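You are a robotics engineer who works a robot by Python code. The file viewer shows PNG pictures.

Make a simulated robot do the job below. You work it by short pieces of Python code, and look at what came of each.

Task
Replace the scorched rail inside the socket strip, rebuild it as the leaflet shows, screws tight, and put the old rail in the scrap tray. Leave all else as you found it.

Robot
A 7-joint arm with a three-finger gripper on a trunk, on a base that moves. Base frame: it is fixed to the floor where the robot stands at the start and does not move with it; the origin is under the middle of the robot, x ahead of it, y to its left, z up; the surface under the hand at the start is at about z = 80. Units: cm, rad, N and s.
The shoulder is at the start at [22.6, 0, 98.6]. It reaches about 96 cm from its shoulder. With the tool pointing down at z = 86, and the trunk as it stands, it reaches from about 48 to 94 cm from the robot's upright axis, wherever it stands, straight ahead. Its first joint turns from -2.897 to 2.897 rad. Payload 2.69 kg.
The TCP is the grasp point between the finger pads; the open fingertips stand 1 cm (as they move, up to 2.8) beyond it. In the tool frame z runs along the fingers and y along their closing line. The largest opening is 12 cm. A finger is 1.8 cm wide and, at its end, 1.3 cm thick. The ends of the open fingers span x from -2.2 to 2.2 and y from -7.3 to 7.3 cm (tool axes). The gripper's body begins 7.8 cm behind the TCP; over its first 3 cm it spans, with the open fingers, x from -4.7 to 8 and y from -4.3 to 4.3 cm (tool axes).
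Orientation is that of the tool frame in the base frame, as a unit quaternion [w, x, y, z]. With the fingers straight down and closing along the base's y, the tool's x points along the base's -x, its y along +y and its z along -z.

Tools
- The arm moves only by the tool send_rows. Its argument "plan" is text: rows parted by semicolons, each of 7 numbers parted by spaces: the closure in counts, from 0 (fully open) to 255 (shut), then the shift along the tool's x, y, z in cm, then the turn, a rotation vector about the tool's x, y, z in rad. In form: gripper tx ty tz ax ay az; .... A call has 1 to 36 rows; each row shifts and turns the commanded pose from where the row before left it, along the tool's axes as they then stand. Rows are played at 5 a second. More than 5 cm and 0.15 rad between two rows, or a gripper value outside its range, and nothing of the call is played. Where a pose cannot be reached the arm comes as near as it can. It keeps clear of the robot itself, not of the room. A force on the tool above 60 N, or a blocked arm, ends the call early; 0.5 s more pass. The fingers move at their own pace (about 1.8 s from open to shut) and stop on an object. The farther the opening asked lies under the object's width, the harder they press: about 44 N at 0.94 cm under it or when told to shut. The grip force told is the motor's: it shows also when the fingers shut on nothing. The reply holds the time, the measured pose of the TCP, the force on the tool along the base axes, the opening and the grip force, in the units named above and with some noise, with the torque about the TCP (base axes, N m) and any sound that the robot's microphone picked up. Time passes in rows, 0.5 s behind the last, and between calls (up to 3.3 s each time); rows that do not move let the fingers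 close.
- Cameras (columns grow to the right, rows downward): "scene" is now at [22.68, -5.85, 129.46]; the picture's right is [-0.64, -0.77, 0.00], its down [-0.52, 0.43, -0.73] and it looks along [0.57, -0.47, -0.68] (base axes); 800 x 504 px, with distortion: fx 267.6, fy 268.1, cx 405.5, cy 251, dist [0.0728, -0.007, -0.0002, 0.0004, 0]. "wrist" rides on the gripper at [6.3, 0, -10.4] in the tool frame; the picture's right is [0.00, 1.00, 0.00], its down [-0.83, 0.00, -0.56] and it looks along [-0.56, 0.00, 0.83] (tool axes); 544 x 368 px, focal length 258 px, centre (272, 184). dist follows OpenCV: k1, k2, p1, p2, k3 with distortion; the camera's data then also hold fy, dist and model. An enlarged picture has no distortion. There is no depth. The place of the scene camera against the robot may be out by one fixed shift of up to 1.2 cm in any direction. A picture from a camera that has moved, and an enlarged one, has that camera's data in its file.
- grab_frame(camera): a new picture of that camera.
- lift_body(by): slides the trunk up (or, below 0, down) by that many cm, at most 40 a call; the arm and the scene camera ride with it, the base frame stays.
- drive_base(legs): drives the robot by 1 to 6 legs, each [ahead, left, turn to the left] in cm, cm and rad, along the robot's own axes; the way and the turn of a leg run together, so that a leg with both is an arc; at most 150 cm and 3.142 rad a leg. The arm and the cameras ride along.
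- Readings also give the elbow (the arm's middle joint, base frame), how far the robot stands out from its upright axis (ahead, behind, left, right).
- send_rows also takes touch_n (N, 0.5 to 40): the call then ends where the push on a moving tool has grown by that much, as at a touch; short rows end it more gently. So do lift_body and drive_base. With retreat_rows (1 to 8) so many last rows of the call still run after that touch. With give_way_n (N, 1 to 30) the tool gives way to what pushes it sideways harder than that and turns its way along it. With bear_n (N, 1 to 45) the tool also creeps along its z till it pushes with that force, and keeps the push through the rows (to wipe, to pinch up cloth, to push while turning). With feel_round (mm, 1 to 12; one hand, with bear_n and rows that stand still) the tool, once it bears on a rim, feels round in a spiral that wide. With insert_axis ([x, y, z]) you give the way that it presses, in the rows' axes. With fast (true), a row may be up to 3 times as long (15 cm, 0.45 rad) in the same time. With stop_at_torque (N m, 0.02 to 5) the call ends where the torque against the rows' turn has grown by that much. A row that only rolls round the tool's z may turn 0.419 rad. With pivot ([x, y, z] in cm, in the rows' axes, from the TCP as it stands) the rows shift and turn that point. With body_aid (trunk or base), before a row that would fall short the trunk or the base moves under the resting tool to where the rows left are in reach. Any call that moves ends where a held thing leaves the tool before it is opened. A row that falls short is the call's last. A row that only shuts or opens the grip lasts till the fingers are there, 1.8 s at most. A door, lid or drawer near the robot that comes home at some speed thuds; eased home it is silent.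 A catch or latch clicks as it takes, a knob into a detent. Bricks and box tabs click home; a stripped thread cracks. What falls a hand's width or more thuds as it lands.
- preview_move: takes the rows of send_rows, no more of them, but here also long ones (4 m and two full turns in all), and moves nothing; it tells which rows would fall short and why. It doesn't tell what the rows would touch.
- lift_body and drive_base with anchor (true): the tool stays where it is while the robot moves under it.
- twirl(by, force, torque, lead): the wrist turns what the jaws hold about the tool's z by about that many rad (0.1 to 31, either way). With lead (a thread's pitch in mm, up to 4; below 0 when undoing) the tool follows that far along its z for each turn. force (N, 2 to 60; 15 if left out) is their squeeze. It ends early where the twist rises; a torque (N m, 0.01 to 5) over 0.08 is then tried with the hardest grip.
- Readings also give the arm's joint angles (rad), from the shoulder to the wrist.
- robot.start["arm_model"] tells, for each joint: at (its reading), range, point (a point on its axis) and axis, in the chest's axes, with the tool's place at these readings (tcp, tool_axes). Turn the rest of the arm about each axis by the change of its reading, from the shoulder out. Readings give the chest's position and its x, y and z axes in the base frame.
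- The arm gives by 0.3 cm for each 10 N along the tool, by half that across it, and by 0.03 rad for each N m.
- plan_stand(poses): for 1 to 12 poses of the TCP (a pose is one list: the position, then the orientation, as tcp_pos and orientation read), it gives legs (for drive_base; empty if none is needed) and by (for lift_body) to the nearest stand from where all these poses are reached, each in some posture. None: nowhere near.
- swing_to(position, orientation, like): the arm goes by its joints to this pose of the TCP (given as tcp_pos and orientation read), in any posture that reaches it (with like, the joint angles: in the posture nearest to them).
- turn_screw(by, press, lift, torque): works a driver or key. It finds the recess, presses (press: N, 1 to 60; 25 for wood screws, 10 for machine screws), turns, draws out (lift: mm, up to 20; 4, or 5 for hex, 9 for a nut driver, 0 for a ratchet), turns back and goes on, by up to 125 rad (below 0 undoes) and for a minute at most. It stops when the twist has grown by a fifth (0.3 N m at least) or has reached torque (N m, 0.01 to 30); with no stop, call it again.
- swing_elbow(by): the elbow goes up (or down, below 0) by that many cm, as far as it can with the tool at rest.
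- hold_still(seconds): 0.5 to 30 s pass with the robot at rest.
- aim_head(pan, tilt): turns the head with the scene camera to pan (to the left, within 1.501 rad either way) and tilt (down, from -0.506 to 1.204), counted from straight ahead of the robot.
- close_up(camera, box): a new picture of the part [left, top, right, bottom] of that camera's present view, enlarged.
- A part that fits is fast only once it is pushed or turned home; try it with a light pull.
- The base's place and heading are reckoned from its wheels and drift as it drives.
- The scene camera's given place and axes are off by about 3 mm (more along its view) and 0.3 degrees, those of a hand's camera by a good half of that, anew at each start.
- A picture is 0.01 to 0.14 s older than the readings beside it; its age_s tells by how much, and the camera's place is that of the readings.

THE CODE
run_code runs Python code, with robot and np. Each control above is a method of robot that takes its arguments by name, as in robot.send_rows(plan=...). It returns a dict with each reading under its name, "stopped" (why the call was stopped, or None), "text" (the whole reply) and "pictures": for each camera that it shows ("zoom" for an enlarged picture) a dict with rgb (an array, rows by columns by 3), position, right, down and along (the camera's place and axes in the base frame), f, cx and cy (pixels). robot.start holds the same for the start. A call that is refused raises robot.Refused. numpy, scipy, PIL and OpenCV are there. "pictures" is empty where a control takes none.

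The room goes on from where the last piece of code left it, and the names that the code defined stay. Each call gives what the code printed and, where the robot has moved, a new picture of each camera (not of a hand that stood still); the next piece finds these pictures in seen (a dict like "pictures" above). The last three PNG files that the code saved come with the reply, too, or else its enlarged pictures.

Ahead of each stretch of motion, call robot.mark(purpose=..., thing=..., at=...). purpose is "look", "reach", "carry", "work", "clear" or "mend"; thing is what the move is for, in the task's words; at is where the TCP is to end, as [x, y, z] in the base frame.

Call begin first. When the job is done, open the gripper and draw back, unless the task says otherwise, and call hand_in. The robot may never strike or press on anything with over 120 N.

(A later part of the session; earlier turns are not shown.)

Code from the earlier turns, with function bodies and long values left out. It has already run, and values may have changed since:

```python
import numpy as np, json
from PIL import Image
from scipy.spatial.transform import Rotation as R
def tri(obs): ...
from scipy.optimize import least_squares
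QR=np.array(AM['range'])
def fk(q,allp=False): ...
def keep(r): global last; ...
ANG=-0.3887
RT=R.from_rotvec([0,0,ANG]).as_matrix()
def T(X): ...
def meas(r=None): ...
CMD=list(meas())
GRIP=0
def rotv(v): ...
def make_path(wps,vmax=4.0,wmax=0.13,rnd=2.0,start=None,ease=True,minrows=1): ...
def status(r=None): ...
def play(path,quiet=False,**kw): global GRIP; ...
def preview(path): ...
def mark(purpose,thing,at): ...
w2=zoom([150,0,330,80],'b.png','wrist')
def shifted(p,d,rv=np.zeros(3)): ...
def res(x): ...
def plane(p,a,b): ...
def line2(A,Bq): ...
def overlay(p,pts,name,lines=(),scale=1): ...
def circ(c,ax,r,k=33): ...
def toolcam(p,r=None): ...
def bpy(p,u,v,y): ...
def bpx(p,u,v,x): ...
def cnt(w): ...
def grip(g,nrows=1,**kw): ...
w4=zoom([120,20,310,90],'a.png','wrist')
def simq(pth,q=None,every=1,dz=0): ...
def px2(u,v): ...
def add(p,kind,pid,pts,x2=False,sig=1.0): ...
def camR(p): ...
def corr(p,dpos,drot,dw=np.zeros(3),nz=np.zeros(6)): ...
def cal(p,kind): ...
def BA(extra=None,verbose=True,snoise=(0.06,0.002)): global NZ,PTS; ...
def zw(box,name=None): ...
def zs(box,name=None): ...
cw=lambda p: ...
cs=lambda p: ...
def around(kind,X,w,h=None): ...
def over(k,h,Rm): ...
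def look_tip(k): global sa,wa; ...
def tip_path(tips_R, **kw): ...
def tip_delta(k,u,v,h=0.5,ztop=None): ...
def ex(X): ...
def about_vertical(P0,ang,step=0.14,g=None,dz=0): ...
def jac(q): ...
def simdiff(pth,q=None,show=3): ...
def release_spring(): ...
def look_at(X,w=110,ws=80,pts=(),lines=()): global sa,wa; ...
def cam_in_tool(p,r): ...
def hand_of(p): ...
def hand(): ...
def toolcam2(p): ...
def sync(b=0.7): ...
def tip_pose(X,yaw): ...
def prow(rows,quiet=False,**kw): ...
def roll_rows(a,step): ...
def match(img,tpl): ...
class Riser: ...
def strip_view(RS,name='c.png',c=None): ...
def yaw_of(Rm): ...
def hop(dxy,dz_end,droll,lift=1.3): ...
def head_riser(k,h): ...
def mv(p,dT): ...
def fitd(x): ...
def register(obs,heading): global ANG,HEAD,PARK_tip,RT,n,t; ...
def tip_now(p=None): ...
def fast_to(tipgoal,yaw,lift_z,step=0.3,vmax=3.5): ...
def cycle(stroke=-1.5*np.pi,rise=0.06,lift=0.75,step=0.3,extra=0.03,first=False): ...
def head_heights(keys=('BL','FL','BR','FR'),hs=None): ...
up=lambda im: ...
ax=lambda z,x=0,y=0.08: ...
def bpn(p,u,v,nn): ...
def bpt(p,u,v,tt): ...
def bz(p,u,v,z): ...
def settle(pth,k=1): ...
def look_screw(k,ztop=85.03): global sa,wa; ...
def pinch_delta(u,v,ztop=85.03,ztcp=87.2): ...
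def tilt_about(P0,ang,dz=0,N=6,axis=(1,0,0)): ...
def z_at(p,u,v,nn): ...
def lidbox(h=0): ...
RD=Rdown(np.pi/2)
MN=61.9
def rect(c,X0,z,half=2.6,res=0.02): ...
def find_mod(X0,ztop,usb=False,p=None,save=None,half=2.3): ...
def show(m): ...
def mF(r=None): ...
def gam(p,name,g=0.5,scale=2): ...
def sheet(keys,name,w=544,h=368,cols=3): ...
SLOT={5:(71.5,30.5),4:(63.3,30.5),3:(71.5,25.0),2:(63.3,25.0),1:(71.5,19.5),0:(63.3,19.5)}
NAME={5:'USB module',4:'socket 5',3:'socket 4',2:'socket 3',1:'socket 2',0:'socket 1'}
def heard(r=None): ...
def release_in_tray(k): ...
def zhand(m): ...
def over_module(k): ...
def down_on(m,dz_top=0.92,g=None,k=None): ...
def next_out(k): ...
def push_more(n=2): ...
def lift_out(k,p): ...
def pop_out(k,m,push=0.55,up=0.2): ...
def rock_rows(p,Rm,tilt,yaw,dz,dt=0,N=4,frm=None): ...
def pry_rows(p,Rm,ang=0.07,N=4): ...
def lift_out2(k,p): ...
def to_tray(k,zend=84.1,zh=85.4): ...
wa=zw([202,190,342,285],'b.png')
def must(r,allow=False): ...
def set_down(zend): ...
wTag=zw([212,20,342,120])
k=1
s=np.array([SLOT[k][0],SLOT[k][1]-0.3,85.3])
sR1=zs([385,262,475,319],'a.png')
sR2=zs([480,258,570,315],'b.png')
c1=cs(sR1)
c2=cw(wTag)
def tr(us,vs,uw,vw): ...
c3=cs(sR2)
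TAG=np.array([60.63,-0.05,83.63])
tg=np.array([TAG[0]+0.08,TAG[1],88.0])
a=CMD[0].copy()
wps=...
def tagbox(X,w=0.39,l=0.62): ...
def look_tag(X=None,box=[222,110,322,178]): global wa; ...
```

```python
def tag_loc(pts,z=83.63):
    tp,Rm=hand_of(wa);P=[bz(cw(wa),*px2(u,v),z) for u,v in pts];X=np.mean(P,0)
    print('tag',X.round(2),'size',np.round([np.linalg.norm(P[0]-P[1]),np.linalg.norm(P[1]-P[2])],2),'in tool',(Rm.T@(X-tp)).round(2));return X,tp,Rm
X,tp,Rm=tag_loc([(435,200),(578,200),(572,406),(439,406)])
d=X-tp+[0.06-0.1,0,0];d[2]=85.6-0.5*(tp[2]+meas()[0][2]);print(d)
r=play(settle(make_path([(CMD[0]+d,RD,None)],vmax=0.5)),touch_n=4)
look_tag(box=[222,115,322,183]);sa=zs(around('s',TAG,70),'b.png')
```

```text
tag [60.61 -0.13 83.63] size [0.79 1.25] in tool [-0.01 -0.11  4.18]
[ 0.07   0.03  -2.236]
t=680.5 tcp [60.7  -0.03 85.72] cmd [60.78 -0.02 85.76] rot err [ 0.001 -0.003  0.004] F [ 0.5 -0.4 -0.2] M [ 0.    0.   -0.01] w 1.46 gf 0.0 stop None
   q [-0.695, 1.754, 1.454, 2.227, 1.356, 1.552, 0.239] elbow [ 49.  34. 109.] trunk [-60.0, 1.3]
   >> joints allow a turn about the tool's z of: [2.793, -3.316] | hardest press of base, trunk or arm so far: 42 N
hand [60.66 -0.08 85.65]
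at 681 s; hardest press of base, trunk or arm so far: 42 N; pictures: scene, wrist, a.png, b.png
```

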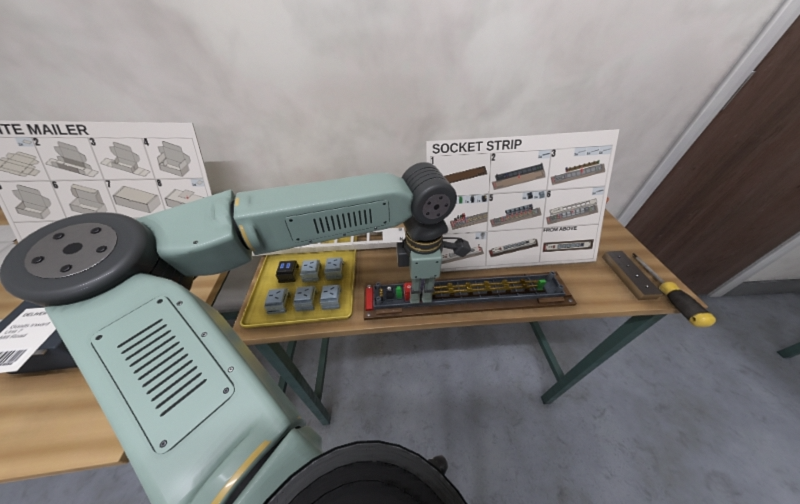

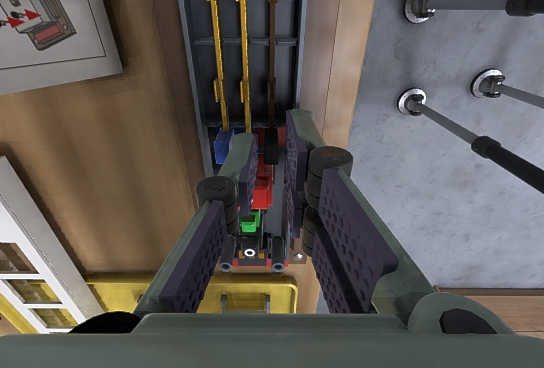

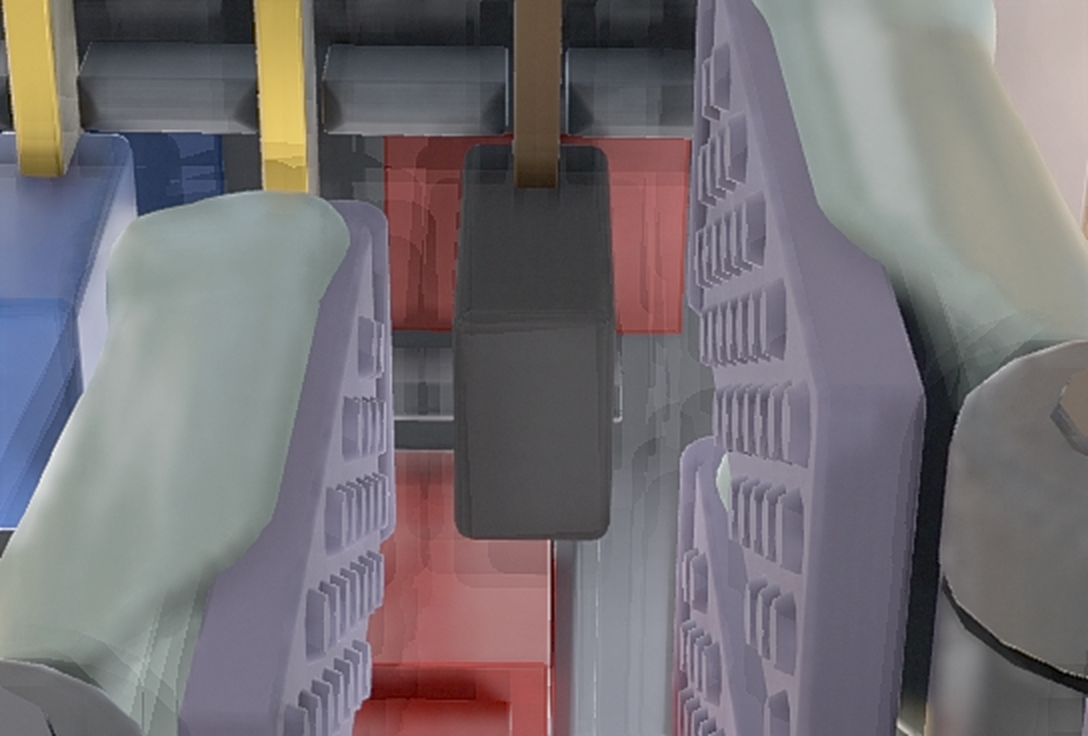

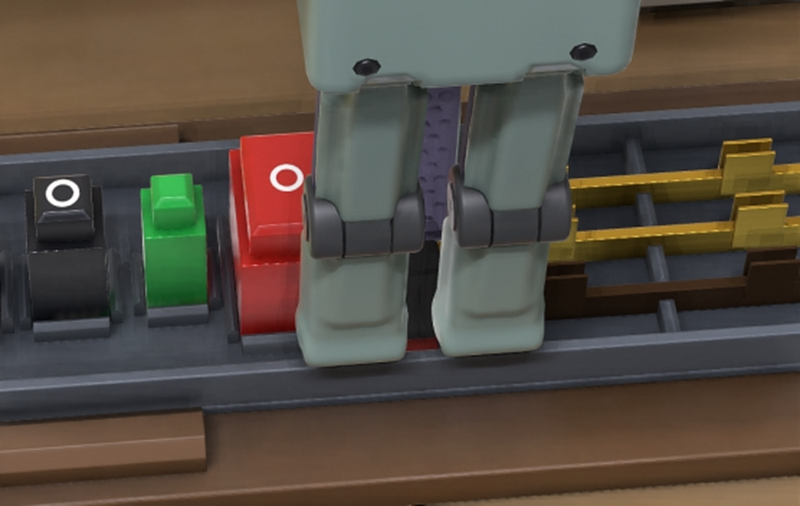

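```python
X,tp,Rm=tag_loc([(455,314),(614,314),(608,538),(457,538)])
dt=(X-tp)[1]
p=CMD[0]+[0.03,dt,-0.55]
play([(0.5*(p+CMD[0]),RD,GRIP),(p,RD,GRIP)])
play([(p,RD,255)]*2)
look_tag(box=[222,115,322,183]);W_tagseat=wa;W_tagseat_full=robot.grab_frame(camera='wrist')['pictures']['wrist'];TAG_CMD=p.copy()
wRailSeat=zw([212,0,332,130]);gam(wRailSeat,'c.png',0.6)
sRailSeat=zs([480,258,570,315])
```

```text
tag [60.61 -0.06 83.63] size [0.77 1.25] in tool [-0.01  0.05  2.02]
t=681.2 tcp [60.89 -0.07 85.22] cmd [60.81 -0.01 85.21] rot err [ 0.001 -0.003  0.004] F [-0.1 -0.1 -0.2] M [0. 0. 0.] w 1.46 gf 0.1 stop None
   q [-0.695, 1.749, 1.466, 2.231, 1.368, 1.545, 0.237] elbow [ 48.  34. 109.] trunk [-60.0, 1.3]
   >> joints allow a turn about the tool's z of: [2.793, -3.316] | hardest press of base, trunk or arm so far: 42 N
t=682.3 tcp [60.89 -0.07 85.21] cmd [60.81 -0.01 85.21] rot err [ 0.001 -0.003  0.003] F [-0.4 -0.2  0.5] M [-0.   -0.02 -0.03] w 0.79 gf 44.0 stop None
   q [-0.695, 1.749, 1.466, 2.231, 1.368, 1.545, 0.237] elbow [ 48.  34. 109.] trunk [-60.0, 1.3]
   >> mean force: [-0.15, -0.14, 0.12] | joints allow a turn about the tool's z of: [2.793, -3.316] | hardest press of base, trunk or arm so far: 42 N
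hand [60.69  0.02 85.1 ]
at 682 s; hardest press of base, trunk or arm so far: 42 N; pictures: scene, wrist, a.png, c.png
```

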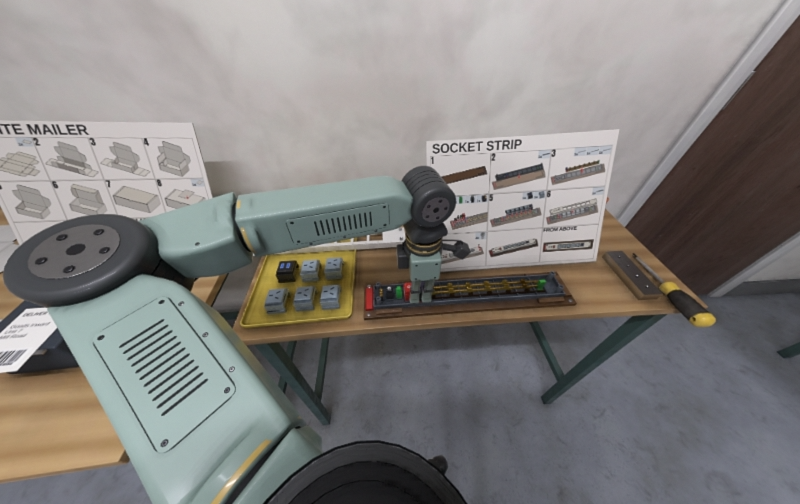

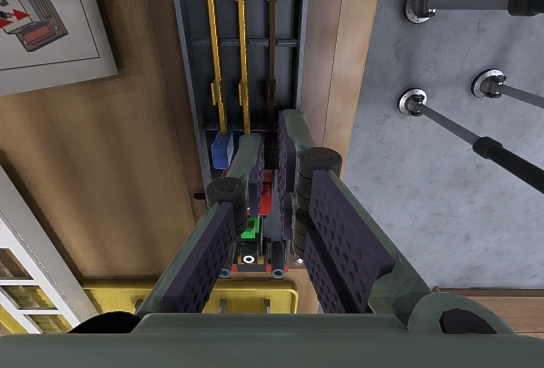

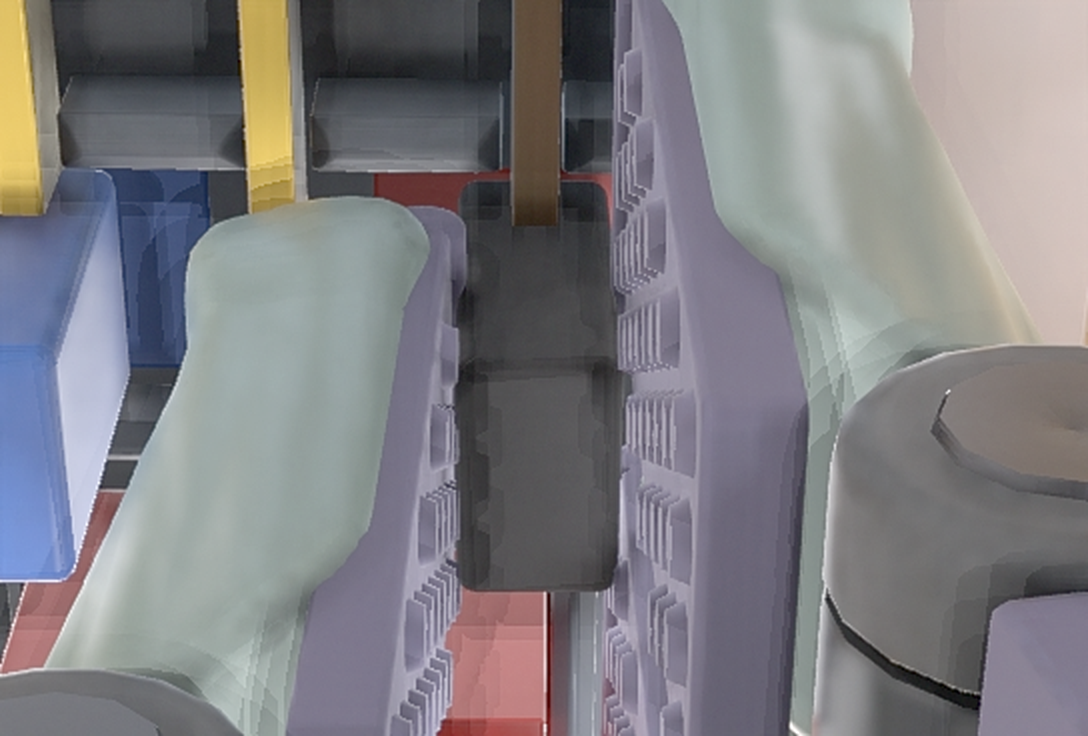

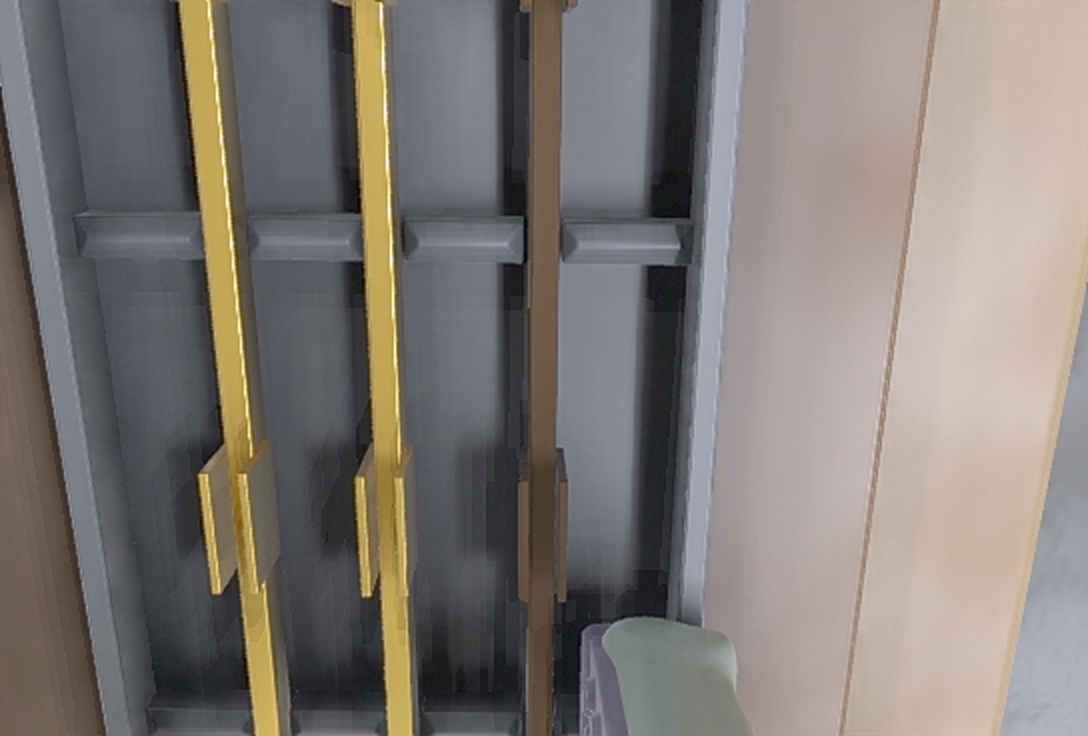

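```python
mark('work','scorched rail',CMD[0]+[0,0,0.4])
play(settle(make_path([(CMD[0]+[0,0,0.45],None,None)],vmax=0.2,ease=False),2));print(mF())
look_tag(box=[222,115,322,183]);sa=zs(around('s',[MN,-10,83],230),'b.png')
```

```text
t=683.4 tcp [60.77  0.04 85.69] cmd [60.81 -0.01 85.66] rot err [ 0.003 -0.002  0.003] F [-0.7 -0.2 -0.2] M [ 0.07 -0.03 -0.02] w 0.79 gf 44.2 stop None
   q [-0.695, 1.754, 1.457, 2.227, 1.358, 1.55, 0.239] elbow [ 49.  34. 109.] trunk [-60.0, 1.3]
   >> mean force: [-0.18, 0.35, -0.48] | joints allow a turn about the tool's z of: [2.793, -3.316] | hardest press of base, trunk or arm so far: 42 N
[-0.3    0.255 -0.48 ]
hand [60.55 -0.06 85.51]
at 683 s; hardest press of base, trunk or arm so far: 42 N; pictures: scene, wrist, a.png, b.png
```

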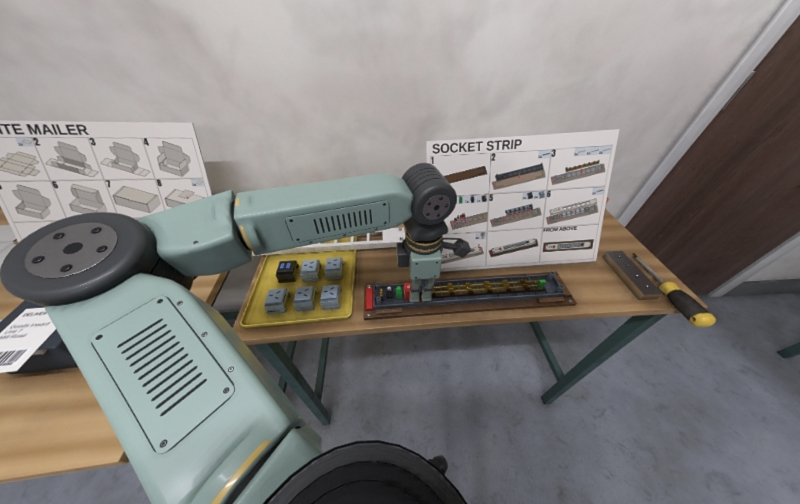

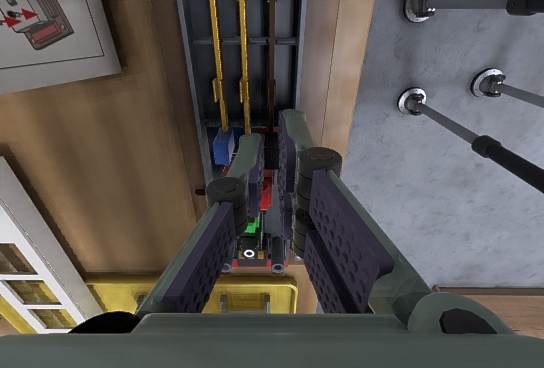

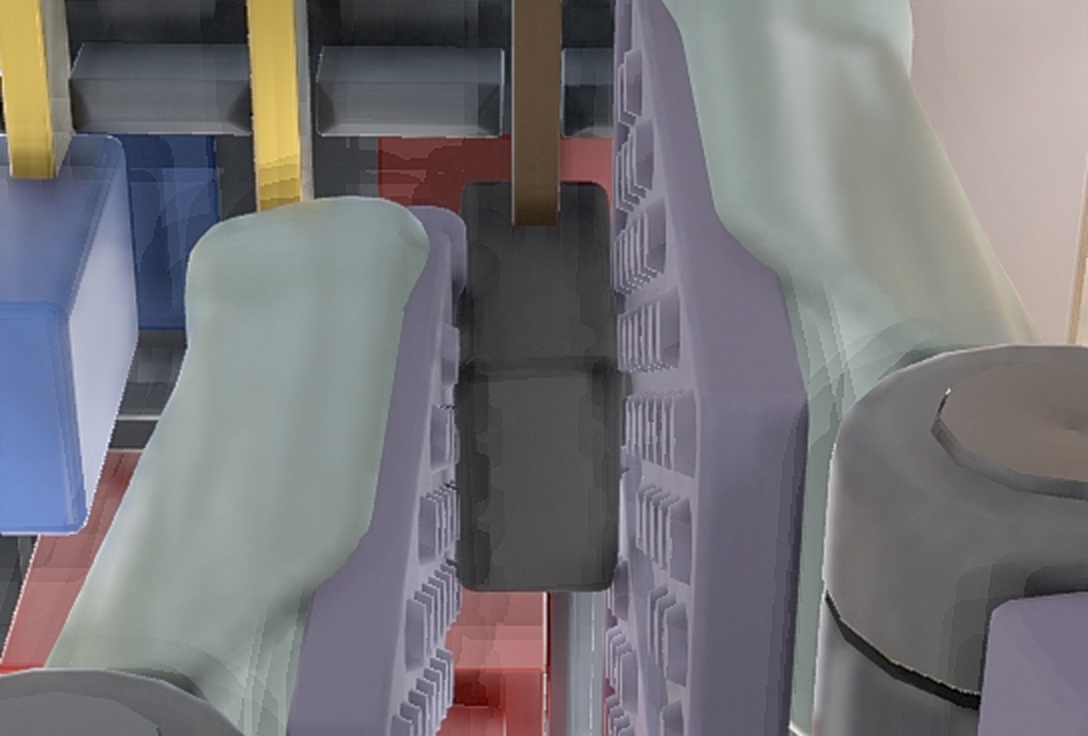

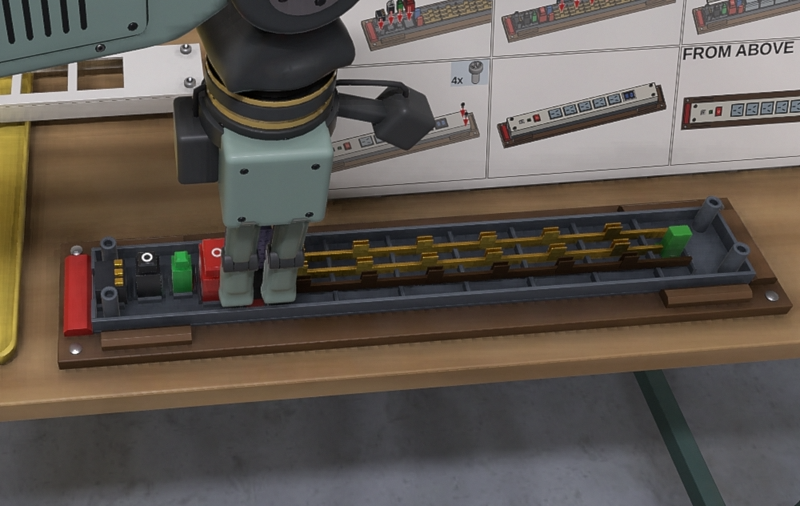

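```python
print(QR)
S=robot.grab_frame(camera='scene')['pictures']['scene'];c=cs(S)
ch=T(last['chest position']);Rc=RT.T@np.array(last['chest axes']).T
q=np.array(last['joint angles']);res=fk(q,True);Pj=[Rc@x+ch for x in res[2]];print(np.round(Pj,1))
cam=T(c['position'])
def sph(X,r):
    d=X-cam;return circ(X,d/np.linalg.norm(d),r)
ax5=(Pj[5]-Pj[4]);ax5/=np.linalg.norm(ax5)
ls=[sph(Pj[5],5),sph(Pj[5]-8*ax5,4.5),sph(Pj[5]-16*ax5,4.5),sph(Pj[4],4.5),sph(Pj[3],6),sph(Pj[6],5),np.array([Pj[1],Pj[2],Pj[3],Pj[4],Pj[5],Pj[6],CMD[0]])]
overlay(c,Pj[1:],'a.png',ls,2)
for k in ('w2','w4','w7'): print(k,T(globals()[k]['position']).round(1))
Image.fromarray(w4['rgb']).resize((1088,736)).save('b.png');Image.fromarray(w2['rgb']).resize((1088,736)).save('c.png')
```

```text
[[-2.862  2.862]
 [-1.152  2.164]
 [-2.566  2.566]
 [ 0.035  2.566]
 [-2.862  2.862]
 [-2.007  2.007]
 [-3.002  3.002]]
[[ 24.3   8.4 112.3]
 [ 24.3   8.4 102.3]
 [ 30.8  16.8 104.3]
 [ 48.8  34.1 109.3]
 [ 54.9  23.7 109.8]
 [ 60.8  -0.  109.2]
 [ 60.8  -0.  102.2]]
w2 [ 43.5 -55.4  95.2]
w4 [ 48.8 -54.7  89.8]
w7 [ 42.  -54.6  88.8]
at 683 s; hardest press of base, trunk or arm so far: 42 N; pictures: a.png, b.png, c.png
```

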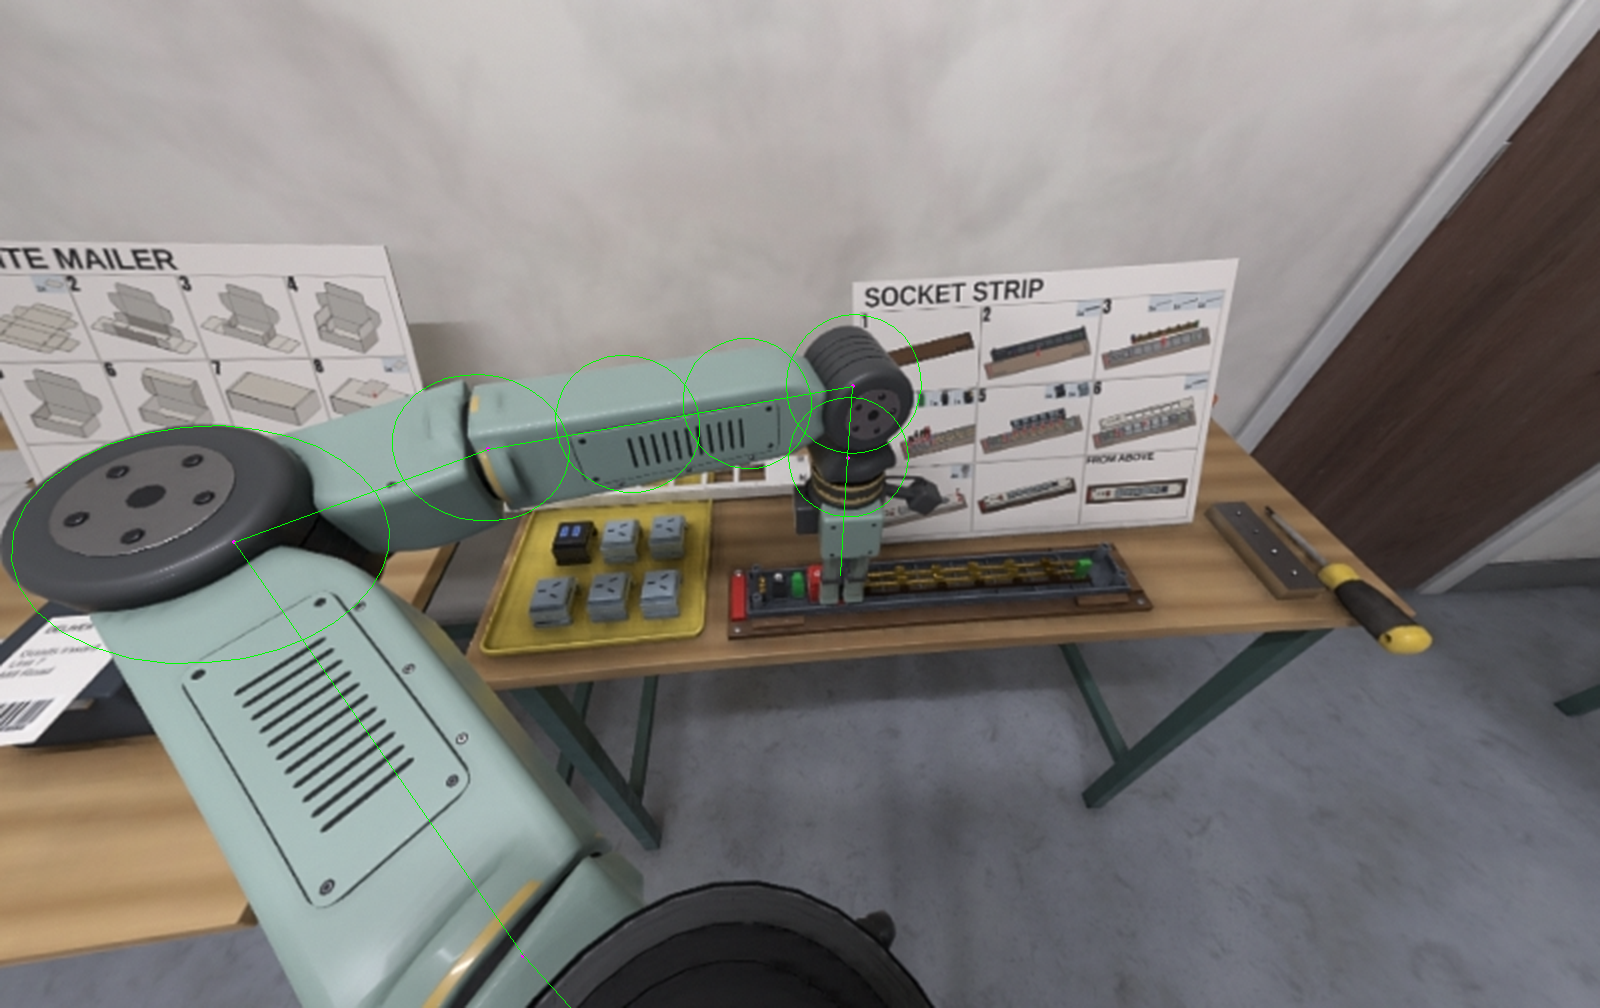

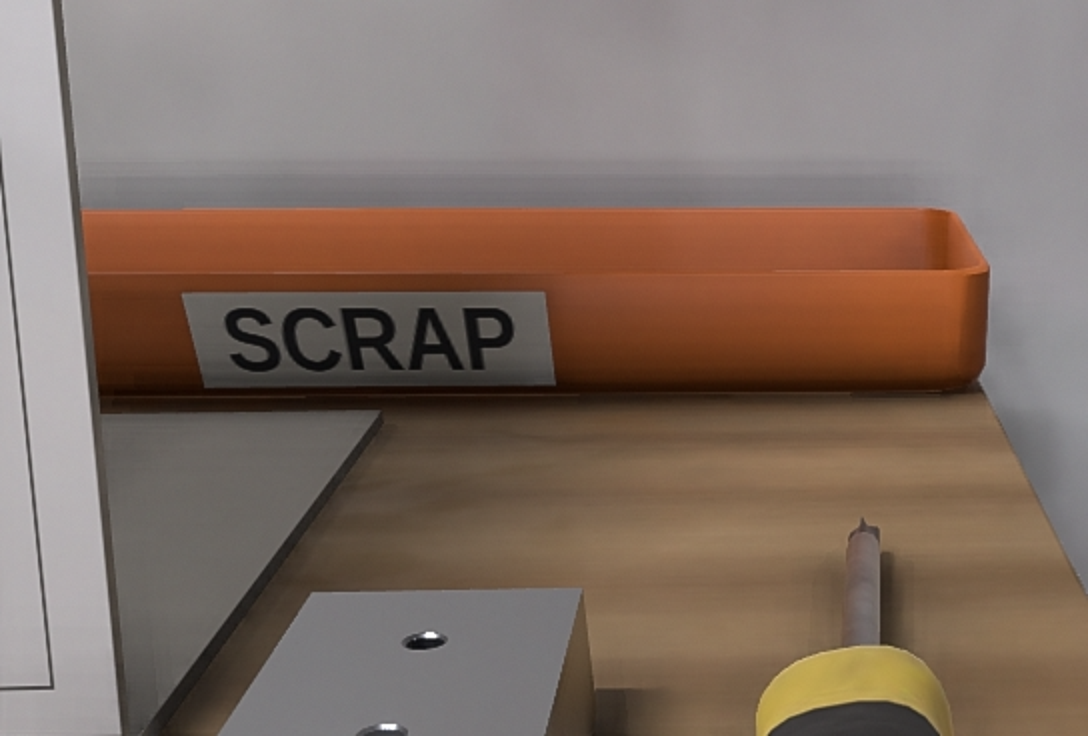

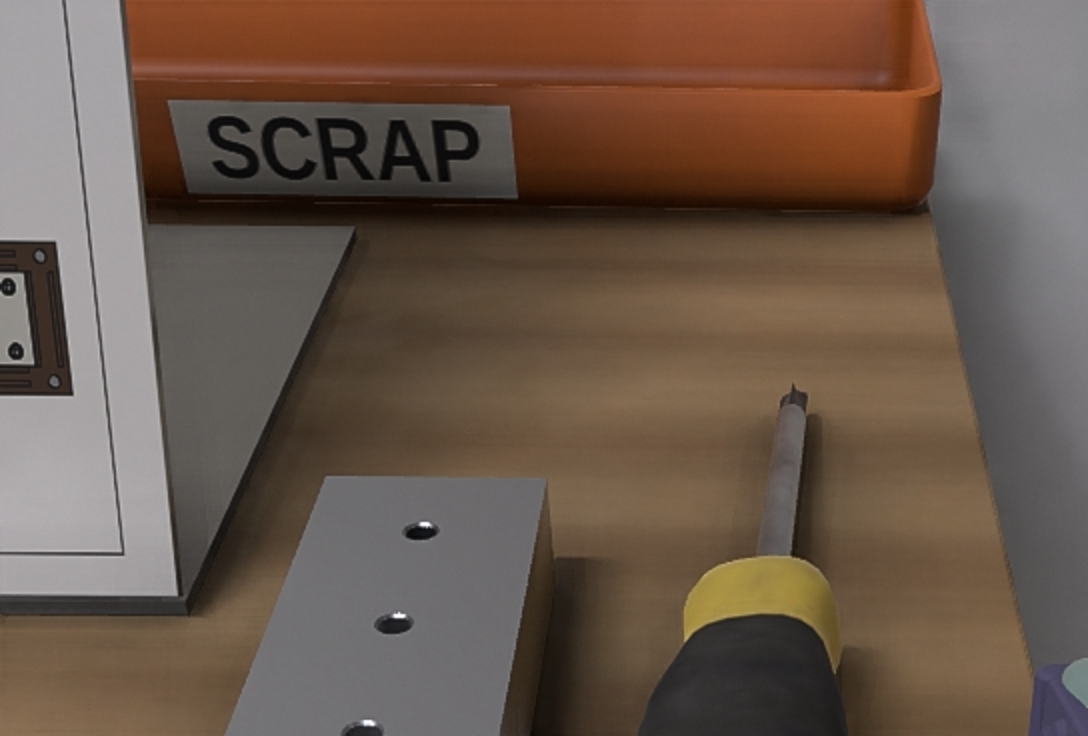

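```python
print('leaflet top',bpt(c,426.5,141,-3.55),bpt(c,619,129.5,-46.4), 'n from lean',bpn(c,426.5,141,85.3))
def leaf_pts():
    g=[(69.4+0.6*(z-80),t_,z) for z in np.linspace(80,106.7,14) for t_ in np.linspace(-46.4,-3.5,44)]
    return np.array(g)
LP=leaf_pts()
def segd(a,b,P=None):
    P=LP if P is None else P;d=b-a;s=np.clip((P-a)@d/(d@d),0,1);return np.linalg.norm(P-a-s[:,None]*d,axis=1).min()
def clear(q,ch,Rc):
    tp,Rt,pts=fk(q,True);P=[Rc@x+ch for x in pts];tp=Rc@tp+ch;Rt=Rc@Rt
    fore=segd(P[4]+(P[4]-P[5])*0.4,P[5])-4.8;up=segd(P[1],P[3])-6.5;hd=segd(P[5],tp-7.8*Rt[:,2])-5.2
    cam=segd(tp+Rt@[6.3,0,-10.4],tp+Rt@[8.5,0,-13])-3
    return np.round([up,fore,hd,cam],1),P
def chest_at(bn,bt,hd):
    Rc=rotv([0,0,hd]);return np.array([bn,bt,ch[2]])+Rc@np.array([CHX,0,0]),Rc
bx=T(np.r_[last['robot x, y, heading'][:2],0]);hd0=last['robot x, y, heading'][2]-ANG;CHX=np.linalg.norm((ch-bx)[:2]);print(bx,hd0,CHX,ch)
def ik_elbow(p,Rm,ch,Rc,qi,zel,w=0.02):
    pc,Rcm=Rc.T@(p-ch),Rc.T@Rm
    def f(q):
        a,b,pts=fk(q,True);return np.r_[a-pc,30*R.from_matrix(Rcm@b.T).as_rotvec(),w*((Rc@pts[3]+ch)[2]-zel)]
    s=least_squares(f,np.clip(qi,QR[:,0]+0.02,QR[:,1]-0.02),bounds=(QR[:,0]+0.01,QR[:,1]-0.01));return s.x,np.abs(s.fun[:6]).max()
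for bn,bt,hd in ((20,-15,0.21),(20,-25,0.21),(20,-30,0),(16,-15,0),(20,-10,-0.2),(14,-20,0.21),(20,-20,0)):
    c_,R_=chest_at(bn,bt,hd)
    for lean in (0,0.1):
        qq,e=ik_elbow(np.array([97,-31.0,84.6]),rotv([0,lean,0])@RD,c_,R_,np.array([0.1,2.0,0.5,1.3,0.5,1.0,1.0]),135)
        cl,P=clear(qq,c_,R_);print((bn,bt,hd),lean,'err %.2f'%e,qq.round(2),'elbow',P[3].round(0),'clear',cl)
```

```text
leaflet top [ 84.371  -3.55  106.38 ] [ 85.321 -46.4   105.927] n from lean [ 85.3    -3.706 105.965]
[2.081 3.53  0.   ] 0.20932062386160322 12.732831578246843 [ 14.502   6.33  102.32 ]
(20, -15, 0.21) 0 err 0.00 [0.   2.15 2.18 1.44 0.84 1.16 0.69] elbow [ 73.  -7. 120.] clear [11.8  2.9  6.4 11.6]
(20, -15, 0.21) 0.1 err 0.00 [0.07 2.15 2.29 1.33 0.68 1.23 0.81] elbow [ 74.  -9. 120.] clear [11.4  3.7  8.5 12.8]
(20, -25, 0.21) 0 err 0.00 [-0.26  2.15  2.08  1.56  0.92  1.16  0.78] elbow [ 71.  -9. 121.] clear [13.4  2.6  6.4 11.6]
(20, -25, 0.21) 0.1 err 0.00 [-0.19  2.15  2.17  1.46  0.79  1.23  0.88] elbow [ 72. -11. 120.] clear [12.7  3.4  8.5 12.8]
(20, -30, 0) 0 err 0.00 [-0.69  2.15  2.04  1.63  0.95  1.15  0.91] elbow [ 69. -13. 121.] clear [15.5  2.1  6.4 11.6]
(20, -30, 0) 0.1 err 0.00 [-0.62  2.15  2.11  1.53  0.84  1.24  1.  ] elbow [ 70. -14. 121.] clear [14.5  2.9  8.5 12.8]
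(16, -15, 0) 0 err 0.00 [-0.23  2.15  2.27  1.35  0.77  1.16  0.85] elbow [ 70. -10. 120.] clear [14.2  2.3  6.4 11.6]
(16, -15, 0) 0.1 err 0.00 [-0.13  2.15  2.42  1.23  0.59  1.24  0.98] elbow [ 70. -13. 120.] clear [13.6  3.   8.5 12.8]
(20, -10, -0.2) 0 err 0.00 [-0.53  2.15  2.13  1.5   0.88  1.16  0.72] elbow [ 73.  -7. 121.] clear [12.4  2.8  6.4 11.6]
(20, -10, -0.2) 0.1 err 0.00 [-0.46  2.15  2.22  1.4   0.74  1.23  0.83] elbow [ 73.  -9. 120.] clear [11.8  3.6  8.5 12.8]
(14, -20, 0.21) 0 err 0.00 [0.07 2.15 2.42 1.22 0.65 1.16 0.96] elbow [ 68. -13. 120.] clear [15.6  1.9  6.4 11.6]
(14, -20, 0.21) 0.1 err 0.01 [0.16 2.13 2.56 1.09 0.48 1.27 1.08] elbow [ 68. -16. 119.] clear [14.4  2.3  8.5 12.8]
(20, -20, 0) 0 err 0.00 [-0.48  2.15  2.07  1.58  0.93  1.16  0.76] elbow [ 72.  -8. 121.] clear [13.2  2.7  6.4 11.6]
(20, -20, 0) 0.1 err 0.00 [-0.41  2.15  2.15  1.48  0.8   1.23  0.86] elbow [ 72. -10. 121.] clear [12.5  3.5  8.5 12.8]
at 683 s; hardest press of base, trunk or arm so far: 42 N; pictures: none, as the robot has not moved
```

```python
def simq(pth,q,ch,Rc):
    out=[];q=q.copy()
    for p,Rm,g in pth:
        pc,Rcm=Rc.T@(p-ch),Rc.T@Rm
        for it in range(8):
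            a,b=fk(q);e=np.r_[(pc-a)/100,R.from_matrix(Rcm@b.T).as_rotvec()];J=jac(q);free=np.ones(7,bool)
            for _ in range(3):
                dq=np.zeros(7);dq[free]=np.linalg.lstsq(J[:,free],e*(0.5 if it<4 else 1),rcond=1e-4)[0]
                bad=((q+dq>QR[:,1]+0.01)|(q+dq<QR[:,0]-0.01))&free
                if not bad.any():break
                free&=~bad
            q=q+dq
        out.append(q.copy())
    return np.array(out)
DRV=np.array([18,-18,0.])
RL=rotv([0,0.08,0])@RD
top=np.array([97,-31,112.5])-DRV
wps=[(np.r_[CMD[0][:2],90.5],RD,None),(np.array([62,-3,101]),RD,None),(np.array([69,-8,110.5]),RD,None),(top,RD,None)]
pthA=make_path(wps,vmax=3.5,rnd=2.5)
qA=simq(pthA,q,ch,Rc)
def railclear(p,Rm):
    a=p+Rm@[0,0,3.95];b=a+Rm@[28.3,0,0];return round(segd(a,b),1)
for (p,Rm,g),qq in list(zip(pthA,qA))[::2]+[(pthA[-1],qA[-1])]:
    cl,P=clear(qq,ch,Rc);print(p.round(1),qq.round(2),P[3].round(0),cl,railclear(p,Rm))
preview(pthA)
chB=ch+DRV
pthB=make_path([(np.array([97,-31,84.6]),RL,None)],vmax=3.5,start=(top+DRV,RD))
qB=simq(pthB,qA[-1],chB,Rc)
for (p,Rm,g),qq in zip(pthB,qB):
    cl,P=clear(qq,chB,Rc);print(p.round(1),qq.round(2),P[3].round(0),cl)
qE,e=ik_elbow(np.array([97,-31.0,87]),RL,chB,Rc,np.array([0.1,2.0,2.2,1.3,0.8,1.0,0.8]),135);print(qE.round(2))
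for s_ in np.linspace(0,1,9):
    qq=qA[-1]*(1-s_)+qE*s_;a,b=fk(qq);p=Rc@a+chB;Rm=Rc@b;cl,P=clear(qq,chB,Rc)
    print('J',p.round(1),(p+Rm@[28.3,0,3.95]).round(1),P[3].round(0),cl,railclear(p,Rm))
```

```text
[60.8 -0.  87.2] [-0.7   1.77  1.42  2.22  1.32  1.57  0.25] [ 49.  34. 110.] [41.9 18.7 10.3 13.5] 9.2
[61.2 -0.9 93.6] [-0.67  1.84  1.29  2.14  1.19  1.65  0.26] [ 49.  33. 113.] [42.3 21.5 13.1 16.4] 12.0
[ 62.   -2.8 100.2] [-0.6   1.93  1.2   2.    1.08  1.73  0.27] [ 50.  30. 116.] [41.9 24.2 15.6 19.1] 14.7
[ 65.4  -5.4 105.6] [-0.47  2.01  1.2   1.77  1.05  1.81  0.33] [ 51.  26. 119.] [39.8 25.3 15.4 19. ] 14.6
[ 69.5  -8.2 110.4] [-0.31  2.08  1.24  1.49  1.06  1.9   0.43] [ 53.  21. 121.] [36.4 26.4 14.4 18.3] 13.6
[ 75.6 -11.3 111.8] [-0.09  2.09  1.36  1.16  1.15  1.95  0.58] [ 55.  14. 121.] [31.5 24.2 11.  15.4] 9.0
[ 79.  -13.  112.5] [0.06 2.09 1.43 0.91 1.22 1.98 0.7 ] [ 55.  10. 121.] [28.9 23.1  9.8 14.4] 6.5
[ 79.  -13.  112.5] [0.06 2.09 1.43 0.91 1.22 1.98 0.7 ] [ 55.  10. 121.] [28.9 23.1  9.8 14.4] 6.5
every row is in reach
[ 97. -31. 111.] [0.04 2.07 1.43 0.96 1.22 1.96 0.68] [ 74.  -7. 120.] [11.1 12.3 11.6 15.7]
[ 97.  -31.  108.2] [0.   2.03 1.43 1.04 1.22 1.92 0.64] [ 74.  -6. 119.] [ 9.8 10.9  9.7 13.7]
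[ 97.  -31.  104.9] [-0.03  1.98  1.44  1.12  1.22  1.87  0.61] [ 75.  -5. 117.] [ 8.3  9.1  8.  11.6]
[ 97.  -31.  101.5] [-0.06  1.94  1.46  1.19  1.24  1.82  0.59] [ 75.  -4. 116.] [ 6.9  7.3  6.9 10. ]
[ 97.  -31.   98.2] [-0.07  1.9   1.48  1.24  1.25  1.78  0.57] [ 76.  -3. 114.] [5.6 5.3 6.7 9.2]
[ 97.  -31.   94.9] [-0.09  1.85  1.51  1.28  1.27  1.74  0.56] [ 76.  -3. 113.] [4.3 3.3 7.  9.2]
[ 97.  -31.   91.6] [-0.09  1.81  1.54  1.31  1.3   1.7   0.55] [ 77.  -2. 111.] [3.3 1.1 7.3 9.5]
[ 97.  -31.   88.3] [-0.1   1.76  1.57  1.33  1.32  1.66  0.54] [ 77.  -2. 109.] [ 2.2 -1.1  7.6 10.6]
[ 97.  -31.   85.8] [-0.1   1.73  1.59  1.34  1.34  1.63  0.54] [ 77.  -2. 108.] [ 1.4 -2.7  8.  11.9]
[ 97.  -31.   84.6] [-0.1   1.72  1.6   1.34  1.35  1.62  0.54] [ 77.  -2. 107.] [ 1.1 -3.5  8.1 12.6]
[0.05 2.15 2.2  1.33 0.74 1.28 0.76]
J [ 97.  -31.  112.5] [ 97.  -59.3 108.5] [ 73.  -8. 121.] [11.8 13.1 12.7 16.9] 11.7
J [ 97.4 -32.3 109.8] [ 96.7 -60.5 105.7] [ 74.  -8. 121.] [11.7 13.2 11.  14.9] 11.7
J [ 97.7 -33.2 106.9] [ 96.4 -61.5 102.6] [ 74.  -8. 120.] [11.7 13.   9.4 12.8] 12.3
J [ 97.8 -33.8 103.7] [ 96.2 -62.   99.4] [ 74.  -8. 120.] [11.7 12.5  8.1 11.1] 13.7
J [ 97.9 -34.1 100.5] [ 96.  -62.2  96.1] [ 74.  -8. 120.] [11.7 11.6  7.4  9.8] 15.3
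J [ 97.8 -33.9  97.1] [ 95.9 -62.1  92.8] [ 74.  -8. 120.] [11.6 10.2  7.4  9.2] 16.9
J [ 97.7 -33.3  93.7] [ 96.  -61.5  89.5] [ 74.  -8. 120.] [11.6  8.5  7.5  9.3] 18.5
J [ 97.4 -32.4  90.3] [ 96.2 -60.6  86.2] [ 74.  -7. 120.] [11.6  6.7  7.7  9.9] 20.2
J [ 97. -31.  87.] [ 96.7 -59.3  83.1] [ 74.  -7. 120.] [11.7  4.9  7.9 11.3] 21.8
at 683 s; hardest press of base, trunk or arm so far: 42 N; pictures: scene, wrist
```

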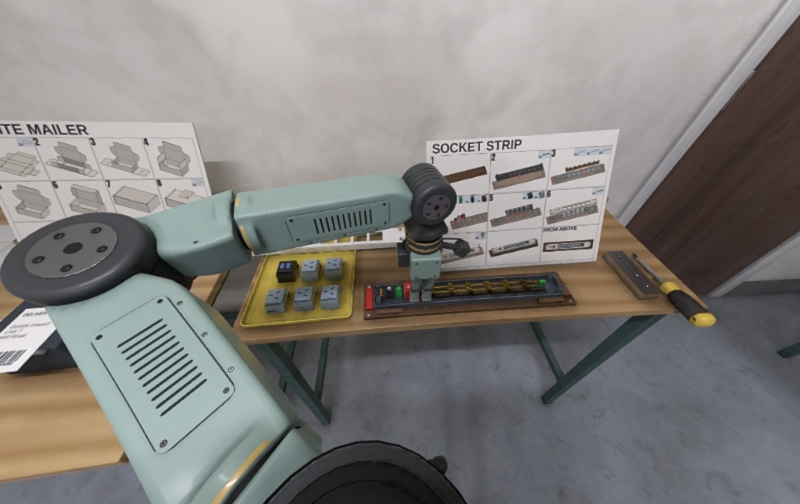

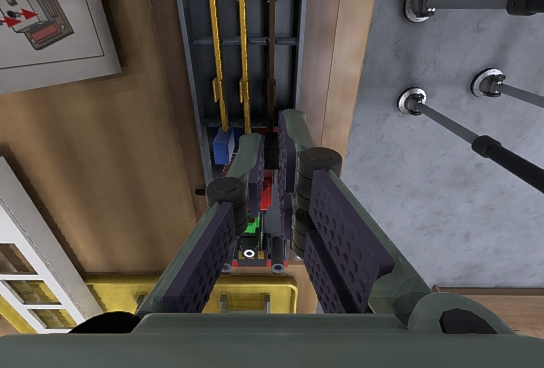

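```python
mark('carry','scorched rail',[97,-31,84.8])
RT_=rotv([0,-0.08,0])@RD
wps=[(np.r_[CMD[0][:2],90.5],RD,None),(np.array([62,-3,101]),RD,None),(np.array([69,-8,110.5]),RD,None),(top,RT_,None)]
must(play(make_path(wps,vmax=3.2,rnd=2.5)))
S=robot.grab_frame(camera='scene')['pictures']['scene'];tp,Rm=hand();print(tp)
overlay(cs(S),[tp+Rm@[0,0,3.95],tp+Rm@[28.3,0,3.95]],'a.png',[],2)
```

```text
t=686.7 tcp [ 78.99 -12.92 112.51] cmd [ 79.  -13.  112.5] rot err [-0.001 -0.004  0.004] F [ 0.1  0.5 -0.1] M [ 0.11  0.03 -0.03] w 0.79 gf 43.4 stop None
   q [-0.003, 2.101, 1.408, 1.03, 1.241, 1.911, 0.654] elbow [ 55.  11. 121.] trunk [-60.0, 1.3]
   >> joints allow a turn about the tool's z of: [2.269, -3.665] | hardest press of base, trunk or arm so far: 42 N
[ 78.858 -12.952 112.382]
at 687 s; hardest press of base, trunk or arm so far: 42 N; pictures: scene, wrist, a.png
```

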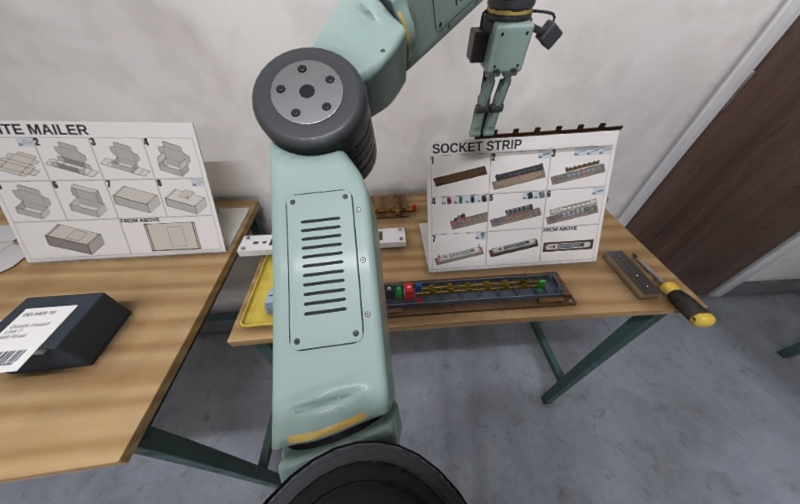

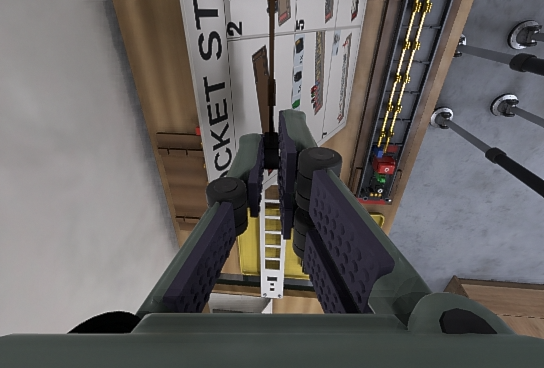

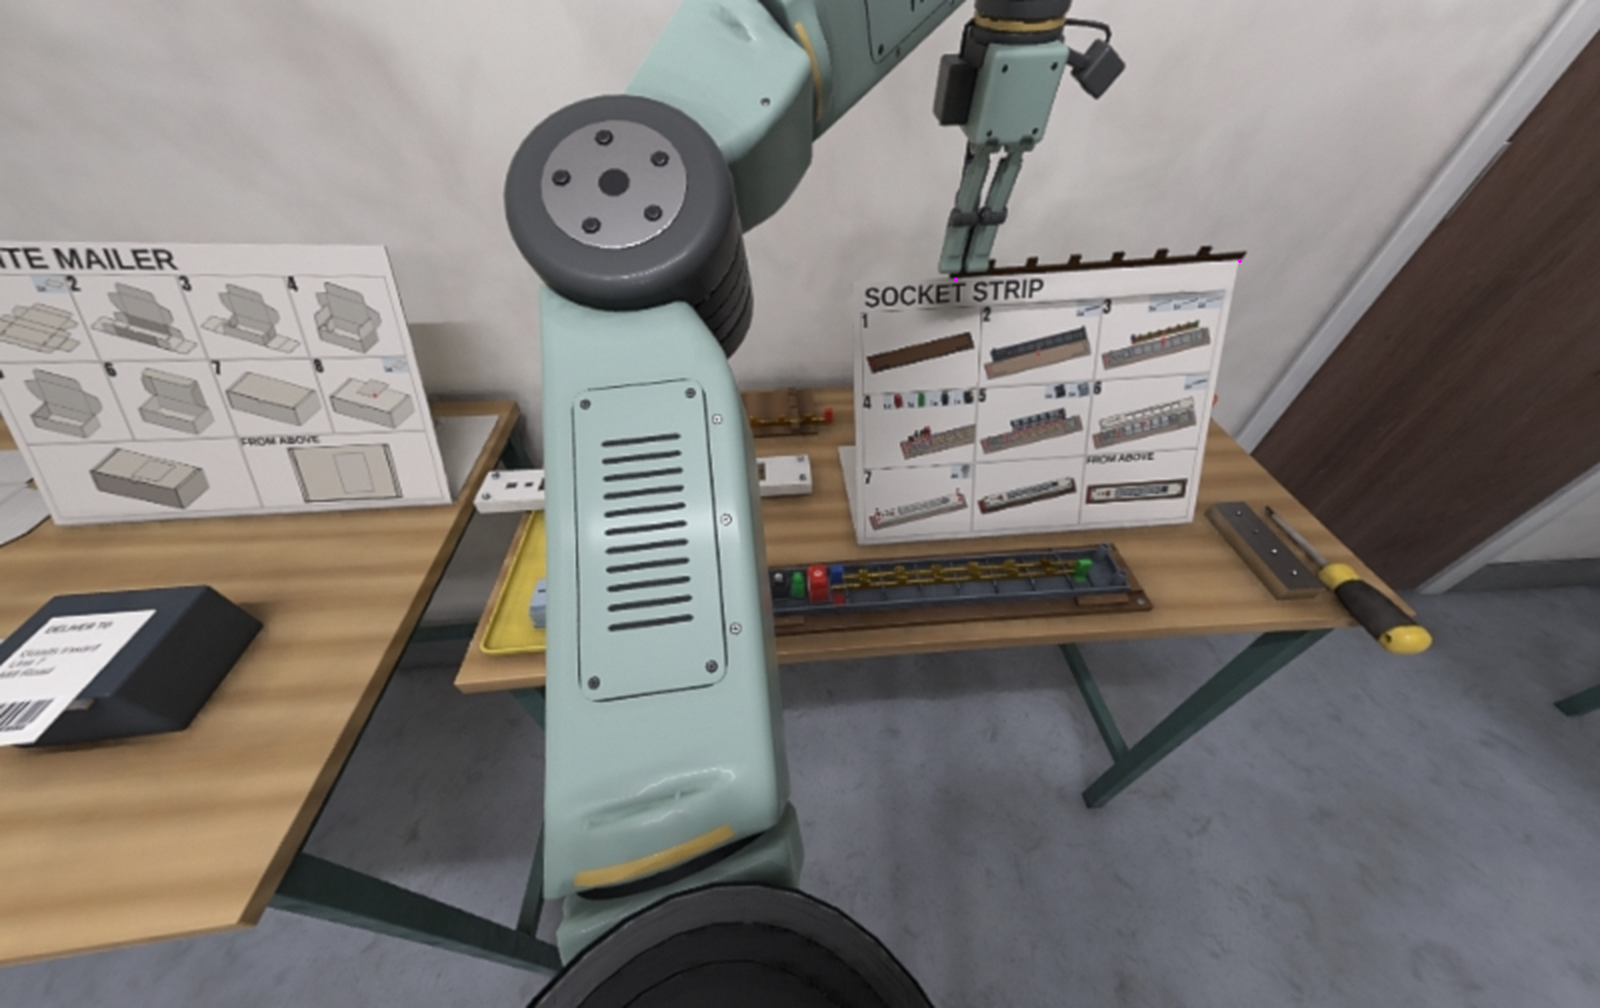

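```python
W=robot.grab_frame(camera='wrist')['pictures']['wrist'];cW=cw(W);cS=cs(S)
for z in (105.5,106,106.5,107):print(z,'wrist edge',bz(cW,181,5,z).round(1),bz(cW,206,170,z).round(1),'scene',bz(cS,426.5,141,z).round(1),bz(cS,619,129.5,z).round(1))
print('table back',bz(cW,114,3,80),bz(cW,181,245,80),'wall foot',bz(cS,712,296,0),bz(cS,795,290,0))
BASE0=list(last['robot x, y, heading'])
hd=BASE0[2]-ANG;leg=rotv([0,0,-hd])@DRV;print(leg)
```

```text
105.5 wrist edge [ 84.5 -19.6 105.5] [ 84.6  -8.8 105.5] scene [ 86.4  -3.9 105.5] [ 86.3 -47.3 105.5]
106 wrist edge [ 84.3 -19.6 106. ] [ 84.4  -9.1 106. ] scene [ 85.2  -3.7 106. ] [ 85.2 -46.3 106. ]
106.5 wrist edge [ 84.2 -19.6 106.5] [ 84.2  -9.4 106.5] scene [ 84.1  -3.5 106.5] [ 84.1 -45.2 106.5]
107 wrist edge [ 84.  -19.6 107. ] [ 84.   -9.7 107. ] scene [ 83.   -3.3 107. ] [ 82.9 -44.2 107. ]
table back [104.076 -20.195  80.   ] [103.88   29.039  80.   ] wall foot [ 105.142 -171.519    0.   ] [ 106.08  -216.189    0.   ]
[ 13.867 -21.347   0.   ]
at 687 s; hardest press of base, trunk or arm so far: 42 N; pictures: none, as the robot has not moved
```

```python
LP=np.array([(69.4+0.56*(z-80),t_,z) for z in np.linspace(80,106.6,14) for t_ in np.linspace(-46.4,-3.5,44)])
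mark('carry','scorched rail',[96.5,-31,112.5])
r=keep(robot.drive_base(legs=[[13.4,-21.2,0]]))
CMD[0],CMD[1]=hand();status()
print(last['robot x, y, heading'])
wa=zw([150,0,400,169],'a.png')
sa=zs([280,250,560,426],'b.png')
```

```text
t=689.3 tcp [ 96.6  -30.76 112.49] cmd [ 96.27 -30.79 112.41] rot err [-0.003 -0.001 -0.001] F [ 0.1 -0.2 -0.7] M [ 0.06  0.03 -0.01] w 0.79 gf 43.9 stop None
   q [-0.003, 2.101, 1.408, 1.03, 1.241, 1.911, 0.654] elbow [ 73.  -6. 121.] trunk [-60.0, 1.3]
   >> hardest press of base, trunk or arm so far: 42 N
[13.05, -20.59, -0.177]
at 689 s; hardest press of base, trunk or arm so far: 42 N; pictures: scene, wrist, a.png, b.png
```

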